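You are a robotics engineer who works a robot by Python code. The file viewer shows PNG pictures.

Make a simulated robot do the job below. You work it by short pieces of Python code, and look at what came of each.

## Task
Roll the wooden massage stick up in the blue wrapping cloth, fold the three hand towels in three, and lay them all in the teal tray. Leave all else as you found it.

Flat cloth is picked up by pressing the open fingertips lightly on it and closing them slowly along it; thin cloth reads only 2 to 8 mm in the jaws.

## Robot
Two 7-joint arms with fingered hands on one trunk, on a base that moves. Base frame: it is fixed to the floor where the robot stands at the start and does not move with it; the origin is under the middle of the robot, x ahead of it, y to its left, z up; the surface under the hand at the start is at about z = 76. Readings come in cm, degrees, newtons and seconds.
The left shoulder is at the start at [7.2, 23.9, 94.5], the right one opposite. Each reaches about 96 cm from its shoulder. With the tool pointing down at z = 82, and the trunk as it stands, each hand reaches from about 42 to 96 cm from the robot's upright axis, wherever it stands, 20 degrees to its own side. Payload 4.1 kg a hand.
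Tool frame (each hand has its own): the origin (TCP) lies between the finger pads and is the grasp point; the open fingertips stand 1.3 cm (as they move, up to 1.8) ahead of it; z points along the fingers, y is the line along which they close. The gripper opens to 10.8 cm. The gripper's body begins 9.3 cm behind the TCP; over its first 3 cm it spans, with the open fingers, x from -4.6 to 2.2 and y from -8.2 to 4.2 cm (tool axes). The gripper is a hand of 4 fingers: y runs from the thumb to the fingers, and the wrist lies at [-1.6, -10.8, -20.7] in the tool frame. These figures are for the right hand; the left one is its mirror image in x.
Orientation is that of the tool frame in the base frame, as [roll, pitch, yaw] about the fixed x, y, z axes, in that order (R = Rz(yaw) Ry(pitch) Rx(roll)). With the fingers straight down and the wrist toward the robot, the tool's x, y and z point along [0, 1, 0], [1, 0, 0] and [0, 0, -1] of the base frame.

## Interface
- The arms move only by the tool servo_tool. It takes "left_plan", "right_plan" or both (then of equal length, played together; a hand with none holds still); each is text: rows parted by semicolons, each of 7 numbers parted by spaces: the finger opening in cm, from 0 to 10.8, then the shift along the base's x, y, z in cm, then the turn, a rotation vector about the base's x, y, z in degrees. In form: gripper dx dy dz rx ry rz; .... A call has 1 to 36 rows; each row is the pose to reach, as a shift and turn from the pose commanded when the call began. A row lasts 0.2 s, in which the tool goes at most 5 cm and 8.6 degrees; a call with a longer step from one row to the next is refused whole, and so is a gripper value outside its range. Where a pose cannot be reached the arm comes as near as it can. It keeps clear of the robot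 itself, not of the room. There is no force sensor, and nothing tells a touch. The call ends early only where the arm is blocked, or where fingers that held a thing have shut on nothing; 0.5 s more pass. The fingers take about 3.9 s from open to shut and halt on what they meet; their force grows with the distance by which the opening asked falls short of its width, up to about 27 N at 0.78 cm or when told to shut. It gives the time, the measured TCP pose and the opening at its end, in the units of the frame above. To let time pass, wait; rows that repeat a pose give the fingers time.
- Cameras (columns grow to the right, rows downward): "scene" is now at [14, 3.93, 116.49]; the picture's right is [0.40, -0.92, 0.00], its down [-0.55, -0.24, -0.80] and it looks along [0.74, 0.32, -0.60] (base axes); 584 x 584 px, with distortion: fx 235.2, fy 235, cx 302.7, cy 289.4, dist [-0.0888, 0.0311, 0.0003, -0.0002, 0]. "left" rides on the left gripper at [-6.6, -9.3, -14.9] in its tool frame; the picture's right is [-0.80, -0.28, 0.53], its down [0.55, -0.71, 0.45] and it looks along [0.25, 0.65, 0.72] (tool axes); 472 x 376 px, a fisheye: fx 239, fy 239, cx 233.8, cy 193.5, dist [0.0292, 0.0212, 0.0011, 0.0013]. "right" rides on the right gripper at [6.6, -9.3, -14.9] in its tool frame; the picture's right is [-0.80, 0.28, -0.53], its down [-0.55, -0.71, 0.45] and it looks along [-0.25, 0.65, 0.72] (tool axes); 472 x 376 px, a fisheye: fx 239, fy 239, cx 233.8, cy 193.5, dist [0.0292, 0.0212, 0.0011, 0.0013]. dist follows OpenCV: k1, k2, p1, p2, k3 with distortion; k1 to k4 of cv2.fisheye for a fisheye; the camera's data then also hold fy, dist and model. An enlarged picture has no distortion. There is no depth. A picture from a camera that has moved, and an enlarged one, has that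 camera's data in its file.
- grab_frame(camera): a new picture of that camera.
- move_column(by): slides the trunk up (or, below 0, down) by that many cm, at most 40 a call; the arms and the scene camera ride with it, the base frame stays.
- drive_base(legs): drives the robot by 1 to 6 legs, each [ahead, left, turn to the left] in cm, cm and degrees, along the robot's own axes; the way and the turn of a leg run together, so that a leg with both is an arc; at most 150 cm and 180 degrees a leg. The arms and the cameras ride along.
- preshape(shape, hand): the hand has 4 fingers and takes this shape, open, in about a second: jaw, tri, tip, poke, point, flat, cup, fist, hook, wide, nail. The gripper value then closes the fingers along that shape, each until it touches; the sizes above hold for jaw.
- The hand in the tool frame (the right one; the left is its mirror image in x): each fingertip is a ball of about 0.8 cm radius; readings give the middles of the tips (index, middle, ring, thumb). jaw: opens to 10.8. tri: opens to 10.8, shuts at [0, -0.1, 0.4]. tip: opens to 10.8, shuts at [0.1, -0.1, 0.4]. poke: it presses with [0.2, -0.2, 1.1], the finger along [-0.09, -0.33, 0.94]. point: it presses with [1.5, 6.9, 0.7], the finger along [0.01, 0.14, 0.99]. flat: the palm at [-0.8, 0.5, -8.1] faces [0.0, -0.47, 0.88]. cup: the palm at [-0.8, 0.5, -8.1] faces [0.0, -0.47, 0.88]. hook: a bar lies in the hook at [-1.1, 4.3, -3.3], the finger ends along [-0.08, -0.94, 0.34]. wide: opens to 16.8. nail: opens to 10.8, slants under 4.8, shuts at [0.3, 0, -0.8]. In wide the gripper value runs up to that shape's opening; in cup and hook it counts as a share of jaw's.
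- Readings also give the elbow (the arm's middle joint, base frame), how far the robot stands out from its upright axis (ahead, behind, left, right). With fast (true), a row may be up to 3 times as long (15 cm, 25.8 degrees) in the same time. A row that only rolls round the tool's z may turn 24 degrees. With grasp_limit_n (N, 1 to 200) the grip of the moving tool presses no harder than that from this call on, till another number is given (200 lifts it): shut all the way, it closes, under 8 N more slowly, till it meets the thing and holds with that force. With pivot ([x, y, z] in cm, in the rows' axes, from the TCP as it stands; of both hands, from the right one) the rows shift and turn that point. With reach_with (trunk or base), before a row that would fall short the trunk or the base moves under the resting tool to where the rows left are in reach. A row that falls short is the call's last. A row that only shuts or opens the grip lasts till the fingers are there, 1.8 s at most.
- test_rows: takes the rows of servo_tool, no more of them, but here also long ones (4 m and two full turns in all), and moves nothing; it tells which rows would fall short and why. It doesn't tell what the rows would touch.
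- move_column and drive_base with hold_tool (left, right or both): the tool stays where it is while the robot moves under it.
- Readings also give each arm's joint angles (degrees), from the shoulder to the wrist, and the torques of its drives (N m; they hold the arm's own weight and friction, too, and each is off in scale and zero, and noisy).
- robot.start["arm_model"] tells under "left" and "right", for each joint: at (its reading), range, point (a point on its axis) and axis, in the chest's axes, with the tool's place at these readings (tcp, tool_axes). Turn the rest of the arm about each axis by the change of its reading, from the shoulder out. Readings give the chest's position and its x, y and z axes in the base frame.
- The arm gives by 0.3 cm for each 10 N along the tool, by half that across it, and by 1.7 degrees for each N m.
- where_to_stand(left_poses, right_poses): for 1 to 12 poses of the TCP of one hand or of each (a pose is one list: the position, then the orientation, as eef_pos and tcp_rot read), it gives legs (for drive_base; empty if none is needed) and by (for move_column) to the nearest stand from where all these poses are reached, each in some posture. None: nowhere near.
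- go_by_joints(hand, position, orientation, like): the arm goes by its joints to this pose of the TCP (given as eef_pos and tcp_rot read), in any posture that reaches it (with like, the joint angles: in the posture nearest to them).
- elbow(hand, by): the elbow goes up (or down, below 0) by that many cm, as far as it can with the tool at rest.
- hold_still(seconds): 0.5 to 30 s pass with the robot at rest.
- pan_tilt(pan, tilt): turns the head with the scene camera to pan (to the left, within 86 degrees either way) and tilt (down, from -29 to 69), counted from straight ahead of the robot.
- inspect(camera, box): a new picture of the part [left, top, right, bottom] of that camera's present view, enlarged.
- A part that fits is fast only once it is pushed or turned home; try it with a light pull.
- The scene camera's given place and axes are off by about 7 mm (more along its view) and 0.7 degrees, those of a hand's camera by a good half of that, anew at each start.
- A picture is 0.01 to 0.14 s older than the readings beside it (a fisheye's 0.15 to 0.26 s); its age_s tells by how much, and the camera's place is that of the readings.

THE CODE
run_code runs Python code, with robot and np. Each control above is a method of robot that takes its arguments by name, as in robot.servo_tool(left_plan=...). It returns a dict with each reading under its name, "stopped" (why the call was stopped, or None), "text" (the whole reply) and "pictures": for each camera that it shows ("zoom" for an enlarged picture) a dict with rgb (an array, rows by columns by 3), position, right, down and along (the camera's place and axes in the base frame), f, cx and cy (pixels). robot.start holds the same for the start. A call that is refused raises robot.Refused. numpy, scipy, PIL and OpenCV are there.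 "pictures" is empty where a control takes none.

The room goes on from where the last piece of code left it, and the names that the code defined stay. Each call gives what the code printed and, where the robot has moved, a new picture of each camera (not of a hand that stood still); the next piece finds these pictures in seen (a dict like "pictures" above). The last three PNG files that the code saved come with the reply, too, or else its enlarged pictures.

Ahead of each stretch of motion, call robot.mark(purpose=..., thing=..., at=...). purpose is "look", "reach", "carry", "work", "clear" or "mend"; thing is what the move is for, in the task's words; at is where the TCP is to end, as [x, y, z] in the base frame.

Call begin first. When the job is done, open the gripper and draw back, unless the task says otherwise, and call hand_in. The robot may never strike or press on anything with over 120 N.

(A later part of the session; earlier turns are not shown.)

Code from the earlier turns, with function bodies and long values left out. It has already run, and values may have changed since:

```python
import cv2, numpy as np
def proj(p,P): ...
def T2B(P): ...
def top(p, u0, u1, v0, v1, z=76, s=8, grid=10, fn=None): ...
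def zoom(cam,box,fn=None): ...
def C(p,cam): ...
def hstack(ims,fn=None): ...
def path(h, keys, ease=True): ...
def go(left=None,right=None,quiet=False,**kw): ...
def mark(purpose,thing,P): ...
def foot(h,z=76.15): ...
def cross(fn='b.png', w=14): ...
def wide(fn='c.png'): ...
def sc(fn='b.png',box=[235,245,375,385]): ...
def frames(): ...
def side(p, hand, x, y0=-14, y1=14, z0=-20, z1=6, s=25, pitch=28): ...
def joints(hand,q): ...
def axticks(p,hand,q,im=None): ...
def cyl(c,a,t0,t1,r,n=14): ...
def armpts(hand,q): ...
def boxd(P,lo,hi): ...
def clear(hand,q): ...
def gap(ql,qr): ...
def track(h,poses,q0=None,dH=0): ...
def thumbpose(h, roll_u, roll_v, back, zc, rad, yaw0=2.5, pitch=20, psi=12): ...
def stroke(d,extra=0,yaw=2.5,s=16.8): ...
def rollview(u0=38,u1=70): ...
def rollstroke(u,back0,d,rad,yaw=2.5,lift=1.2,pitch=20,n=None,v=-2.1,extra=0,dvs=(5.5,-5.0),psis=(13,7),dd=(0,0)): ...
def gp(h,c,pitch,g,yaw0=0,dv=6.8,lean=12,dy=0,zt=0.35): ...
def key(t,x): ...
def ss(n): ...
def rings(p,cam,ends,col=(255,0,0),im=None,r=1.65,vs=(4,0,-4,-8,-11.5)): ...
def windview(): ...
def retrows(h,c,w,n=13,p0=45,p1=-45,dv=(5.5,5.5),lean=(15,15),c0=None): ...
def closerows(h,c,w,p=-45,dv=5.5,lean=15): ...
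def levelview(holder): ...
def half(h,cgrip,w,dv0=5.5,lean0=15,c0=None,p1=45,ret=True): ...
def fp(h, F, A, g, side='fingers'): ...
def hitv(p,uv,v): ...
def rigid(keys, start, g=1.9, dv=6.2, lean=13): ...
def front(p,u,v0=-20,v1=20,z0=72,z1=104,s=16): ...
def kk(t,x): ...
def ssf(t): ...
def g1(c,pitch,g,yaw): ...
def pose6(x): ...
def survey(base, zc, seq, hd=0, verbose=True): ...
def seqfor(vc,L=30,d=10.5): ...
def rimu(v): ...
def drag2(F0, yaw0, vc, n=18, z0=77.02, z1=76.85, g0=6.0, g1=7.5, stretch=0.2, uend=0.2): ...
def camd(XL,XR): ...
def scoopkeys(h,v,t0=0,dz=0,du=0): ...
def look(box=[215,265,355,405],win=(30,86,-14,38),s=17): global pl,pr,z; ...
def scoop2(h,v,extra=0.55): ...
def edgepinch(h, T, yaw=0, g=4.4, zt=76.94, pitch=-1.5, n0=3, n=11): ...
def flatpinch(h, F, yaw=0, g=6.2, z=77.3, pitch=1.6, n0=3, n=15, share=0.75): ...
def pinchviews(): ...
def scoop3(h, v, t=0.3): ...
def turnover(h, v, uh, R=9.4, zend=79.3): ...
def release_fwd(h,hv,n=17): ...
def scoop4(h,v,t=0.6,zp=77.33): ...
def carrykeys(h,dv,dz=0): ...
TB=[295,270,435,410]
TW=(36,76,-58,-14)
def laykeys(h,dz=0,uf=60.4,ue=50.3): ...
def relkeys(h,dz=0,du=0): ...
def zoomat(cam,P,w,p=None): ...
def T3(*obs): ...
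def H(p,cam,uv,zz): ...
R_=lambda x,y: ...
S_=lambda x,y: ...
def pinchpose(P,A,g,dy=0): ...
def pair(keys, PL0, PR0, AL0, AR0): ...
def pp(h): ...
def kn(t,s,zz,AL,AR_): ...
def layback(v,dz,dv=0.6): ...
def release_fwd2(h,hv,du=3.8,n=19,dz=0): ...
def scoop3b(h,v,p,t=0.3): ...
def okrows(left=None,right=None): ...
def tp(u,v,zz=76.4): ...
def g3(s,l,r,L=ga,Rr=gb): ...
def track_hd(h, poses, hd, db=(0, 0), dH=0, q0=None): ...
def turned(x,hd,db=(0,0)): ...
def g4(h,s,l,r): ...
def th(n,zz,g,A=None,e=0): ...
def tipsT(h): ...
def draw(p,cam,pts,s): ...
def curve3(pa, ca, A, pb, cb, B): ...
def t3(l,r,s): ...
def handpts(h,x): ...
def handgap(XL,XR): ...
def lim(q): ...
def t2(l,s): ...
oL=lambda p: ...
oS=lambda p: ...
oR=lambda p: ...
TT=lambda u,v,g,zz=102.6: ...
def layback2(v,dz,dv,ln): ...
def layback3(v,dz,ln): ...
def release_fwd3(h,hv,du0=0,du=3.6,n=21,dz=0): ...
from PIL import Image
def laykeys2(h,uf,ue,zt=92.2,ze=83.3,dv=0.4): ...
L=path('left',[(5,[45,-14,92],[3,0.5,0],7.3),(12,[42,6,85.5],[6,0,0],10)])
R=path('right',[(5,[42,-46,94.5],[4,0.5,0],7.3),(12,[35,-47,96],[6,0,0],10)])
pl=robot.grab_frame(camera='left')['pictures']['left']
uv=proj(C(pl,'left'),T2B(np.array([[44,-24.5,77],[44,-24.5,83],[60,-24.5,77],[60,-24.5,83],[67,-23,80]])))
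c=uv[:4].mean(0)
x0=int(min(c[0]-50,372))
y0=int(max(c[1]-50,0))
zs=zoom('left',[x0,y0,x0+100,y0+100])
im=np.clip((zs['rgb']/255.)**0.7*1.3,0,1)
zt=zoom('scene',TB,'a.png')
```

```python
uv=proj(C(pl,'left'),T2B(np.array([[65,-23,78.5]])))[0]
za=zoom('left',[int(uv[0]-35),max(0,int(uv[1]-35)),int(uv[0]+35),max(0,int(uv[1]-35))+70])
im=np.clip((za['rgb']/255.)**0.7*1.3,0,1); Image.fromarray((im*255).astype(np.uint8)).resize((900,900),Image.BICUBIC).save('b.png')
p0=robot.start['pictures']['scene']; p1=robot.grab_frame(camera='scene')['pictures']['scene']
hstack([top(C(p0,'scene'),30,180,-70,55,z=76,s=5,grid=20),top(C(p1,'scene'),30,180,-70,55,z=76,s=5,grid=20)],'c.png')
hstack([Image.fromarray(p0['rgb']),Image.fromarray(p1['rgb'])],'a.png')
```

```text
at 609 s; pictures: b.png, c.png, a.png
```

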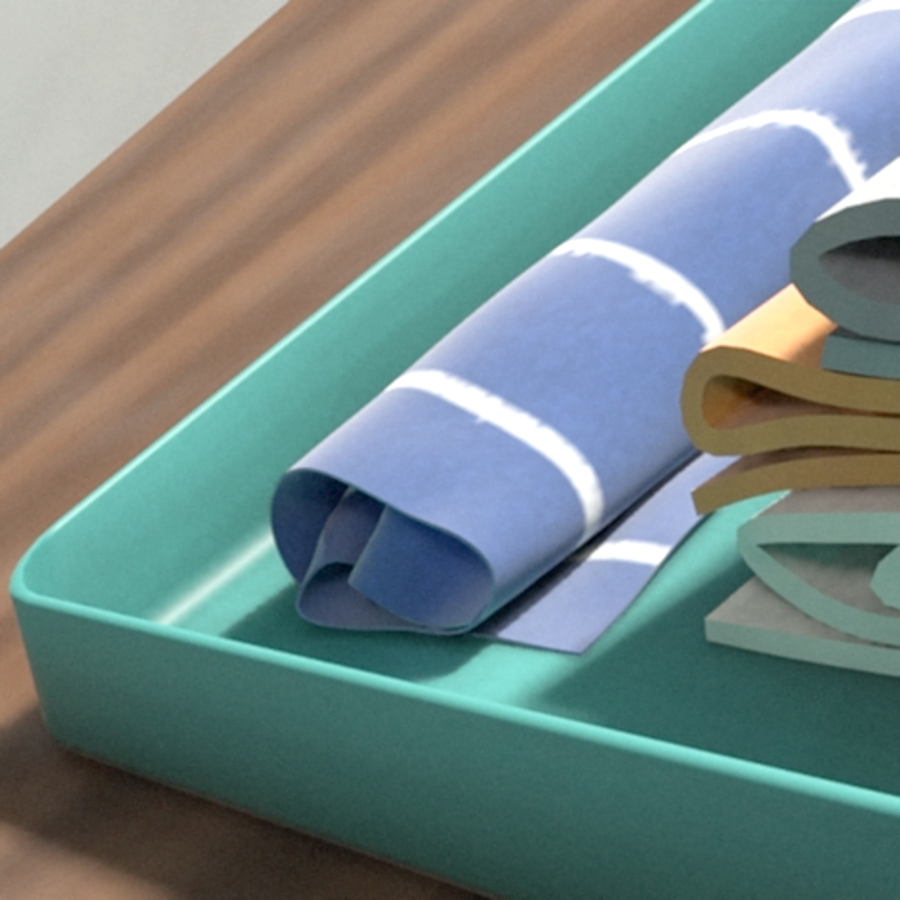

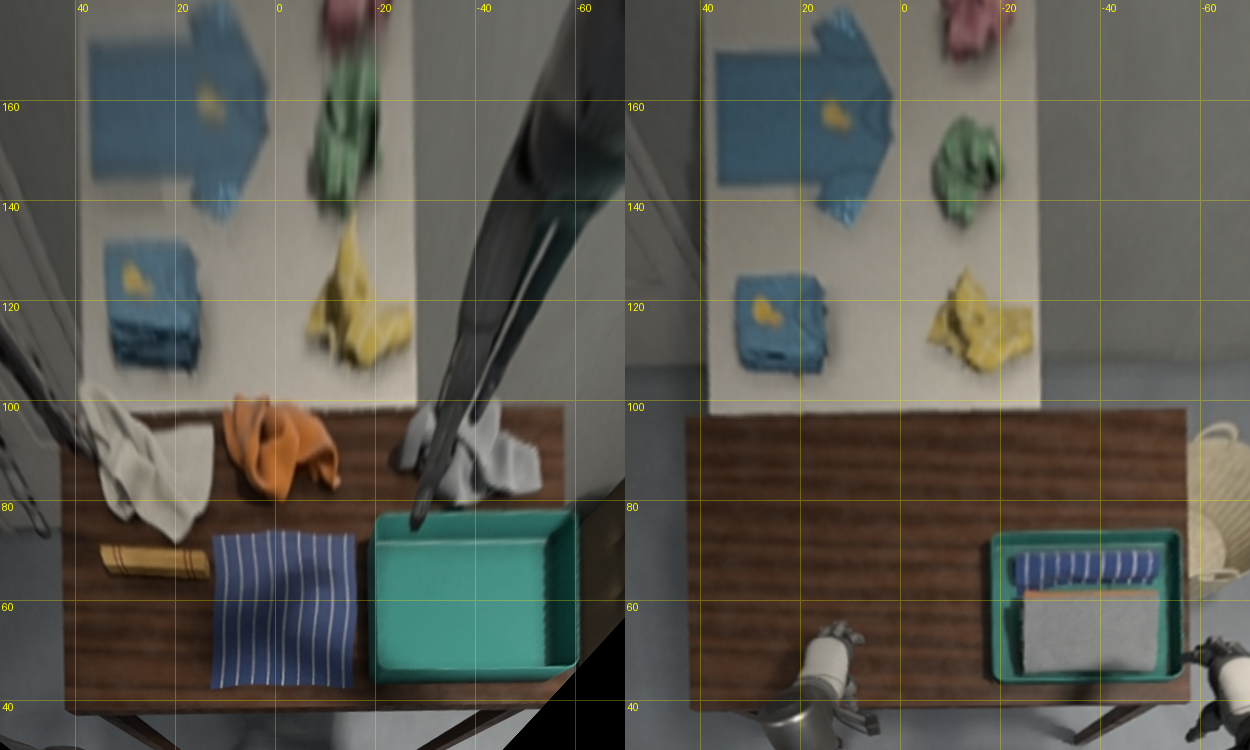

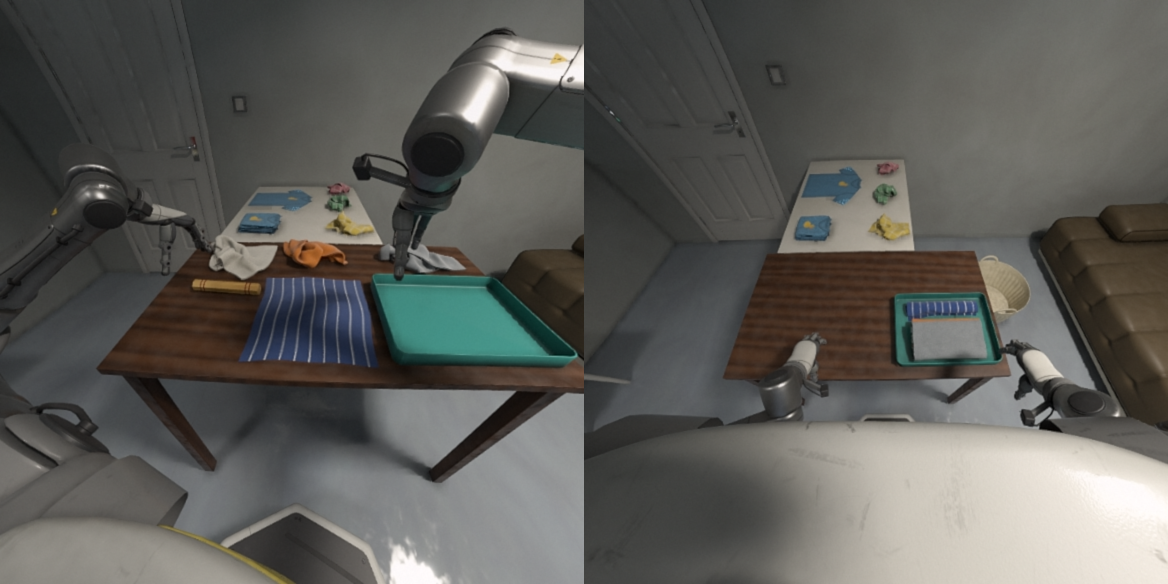

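Request:
hand_in()

```text
Handed in.
```

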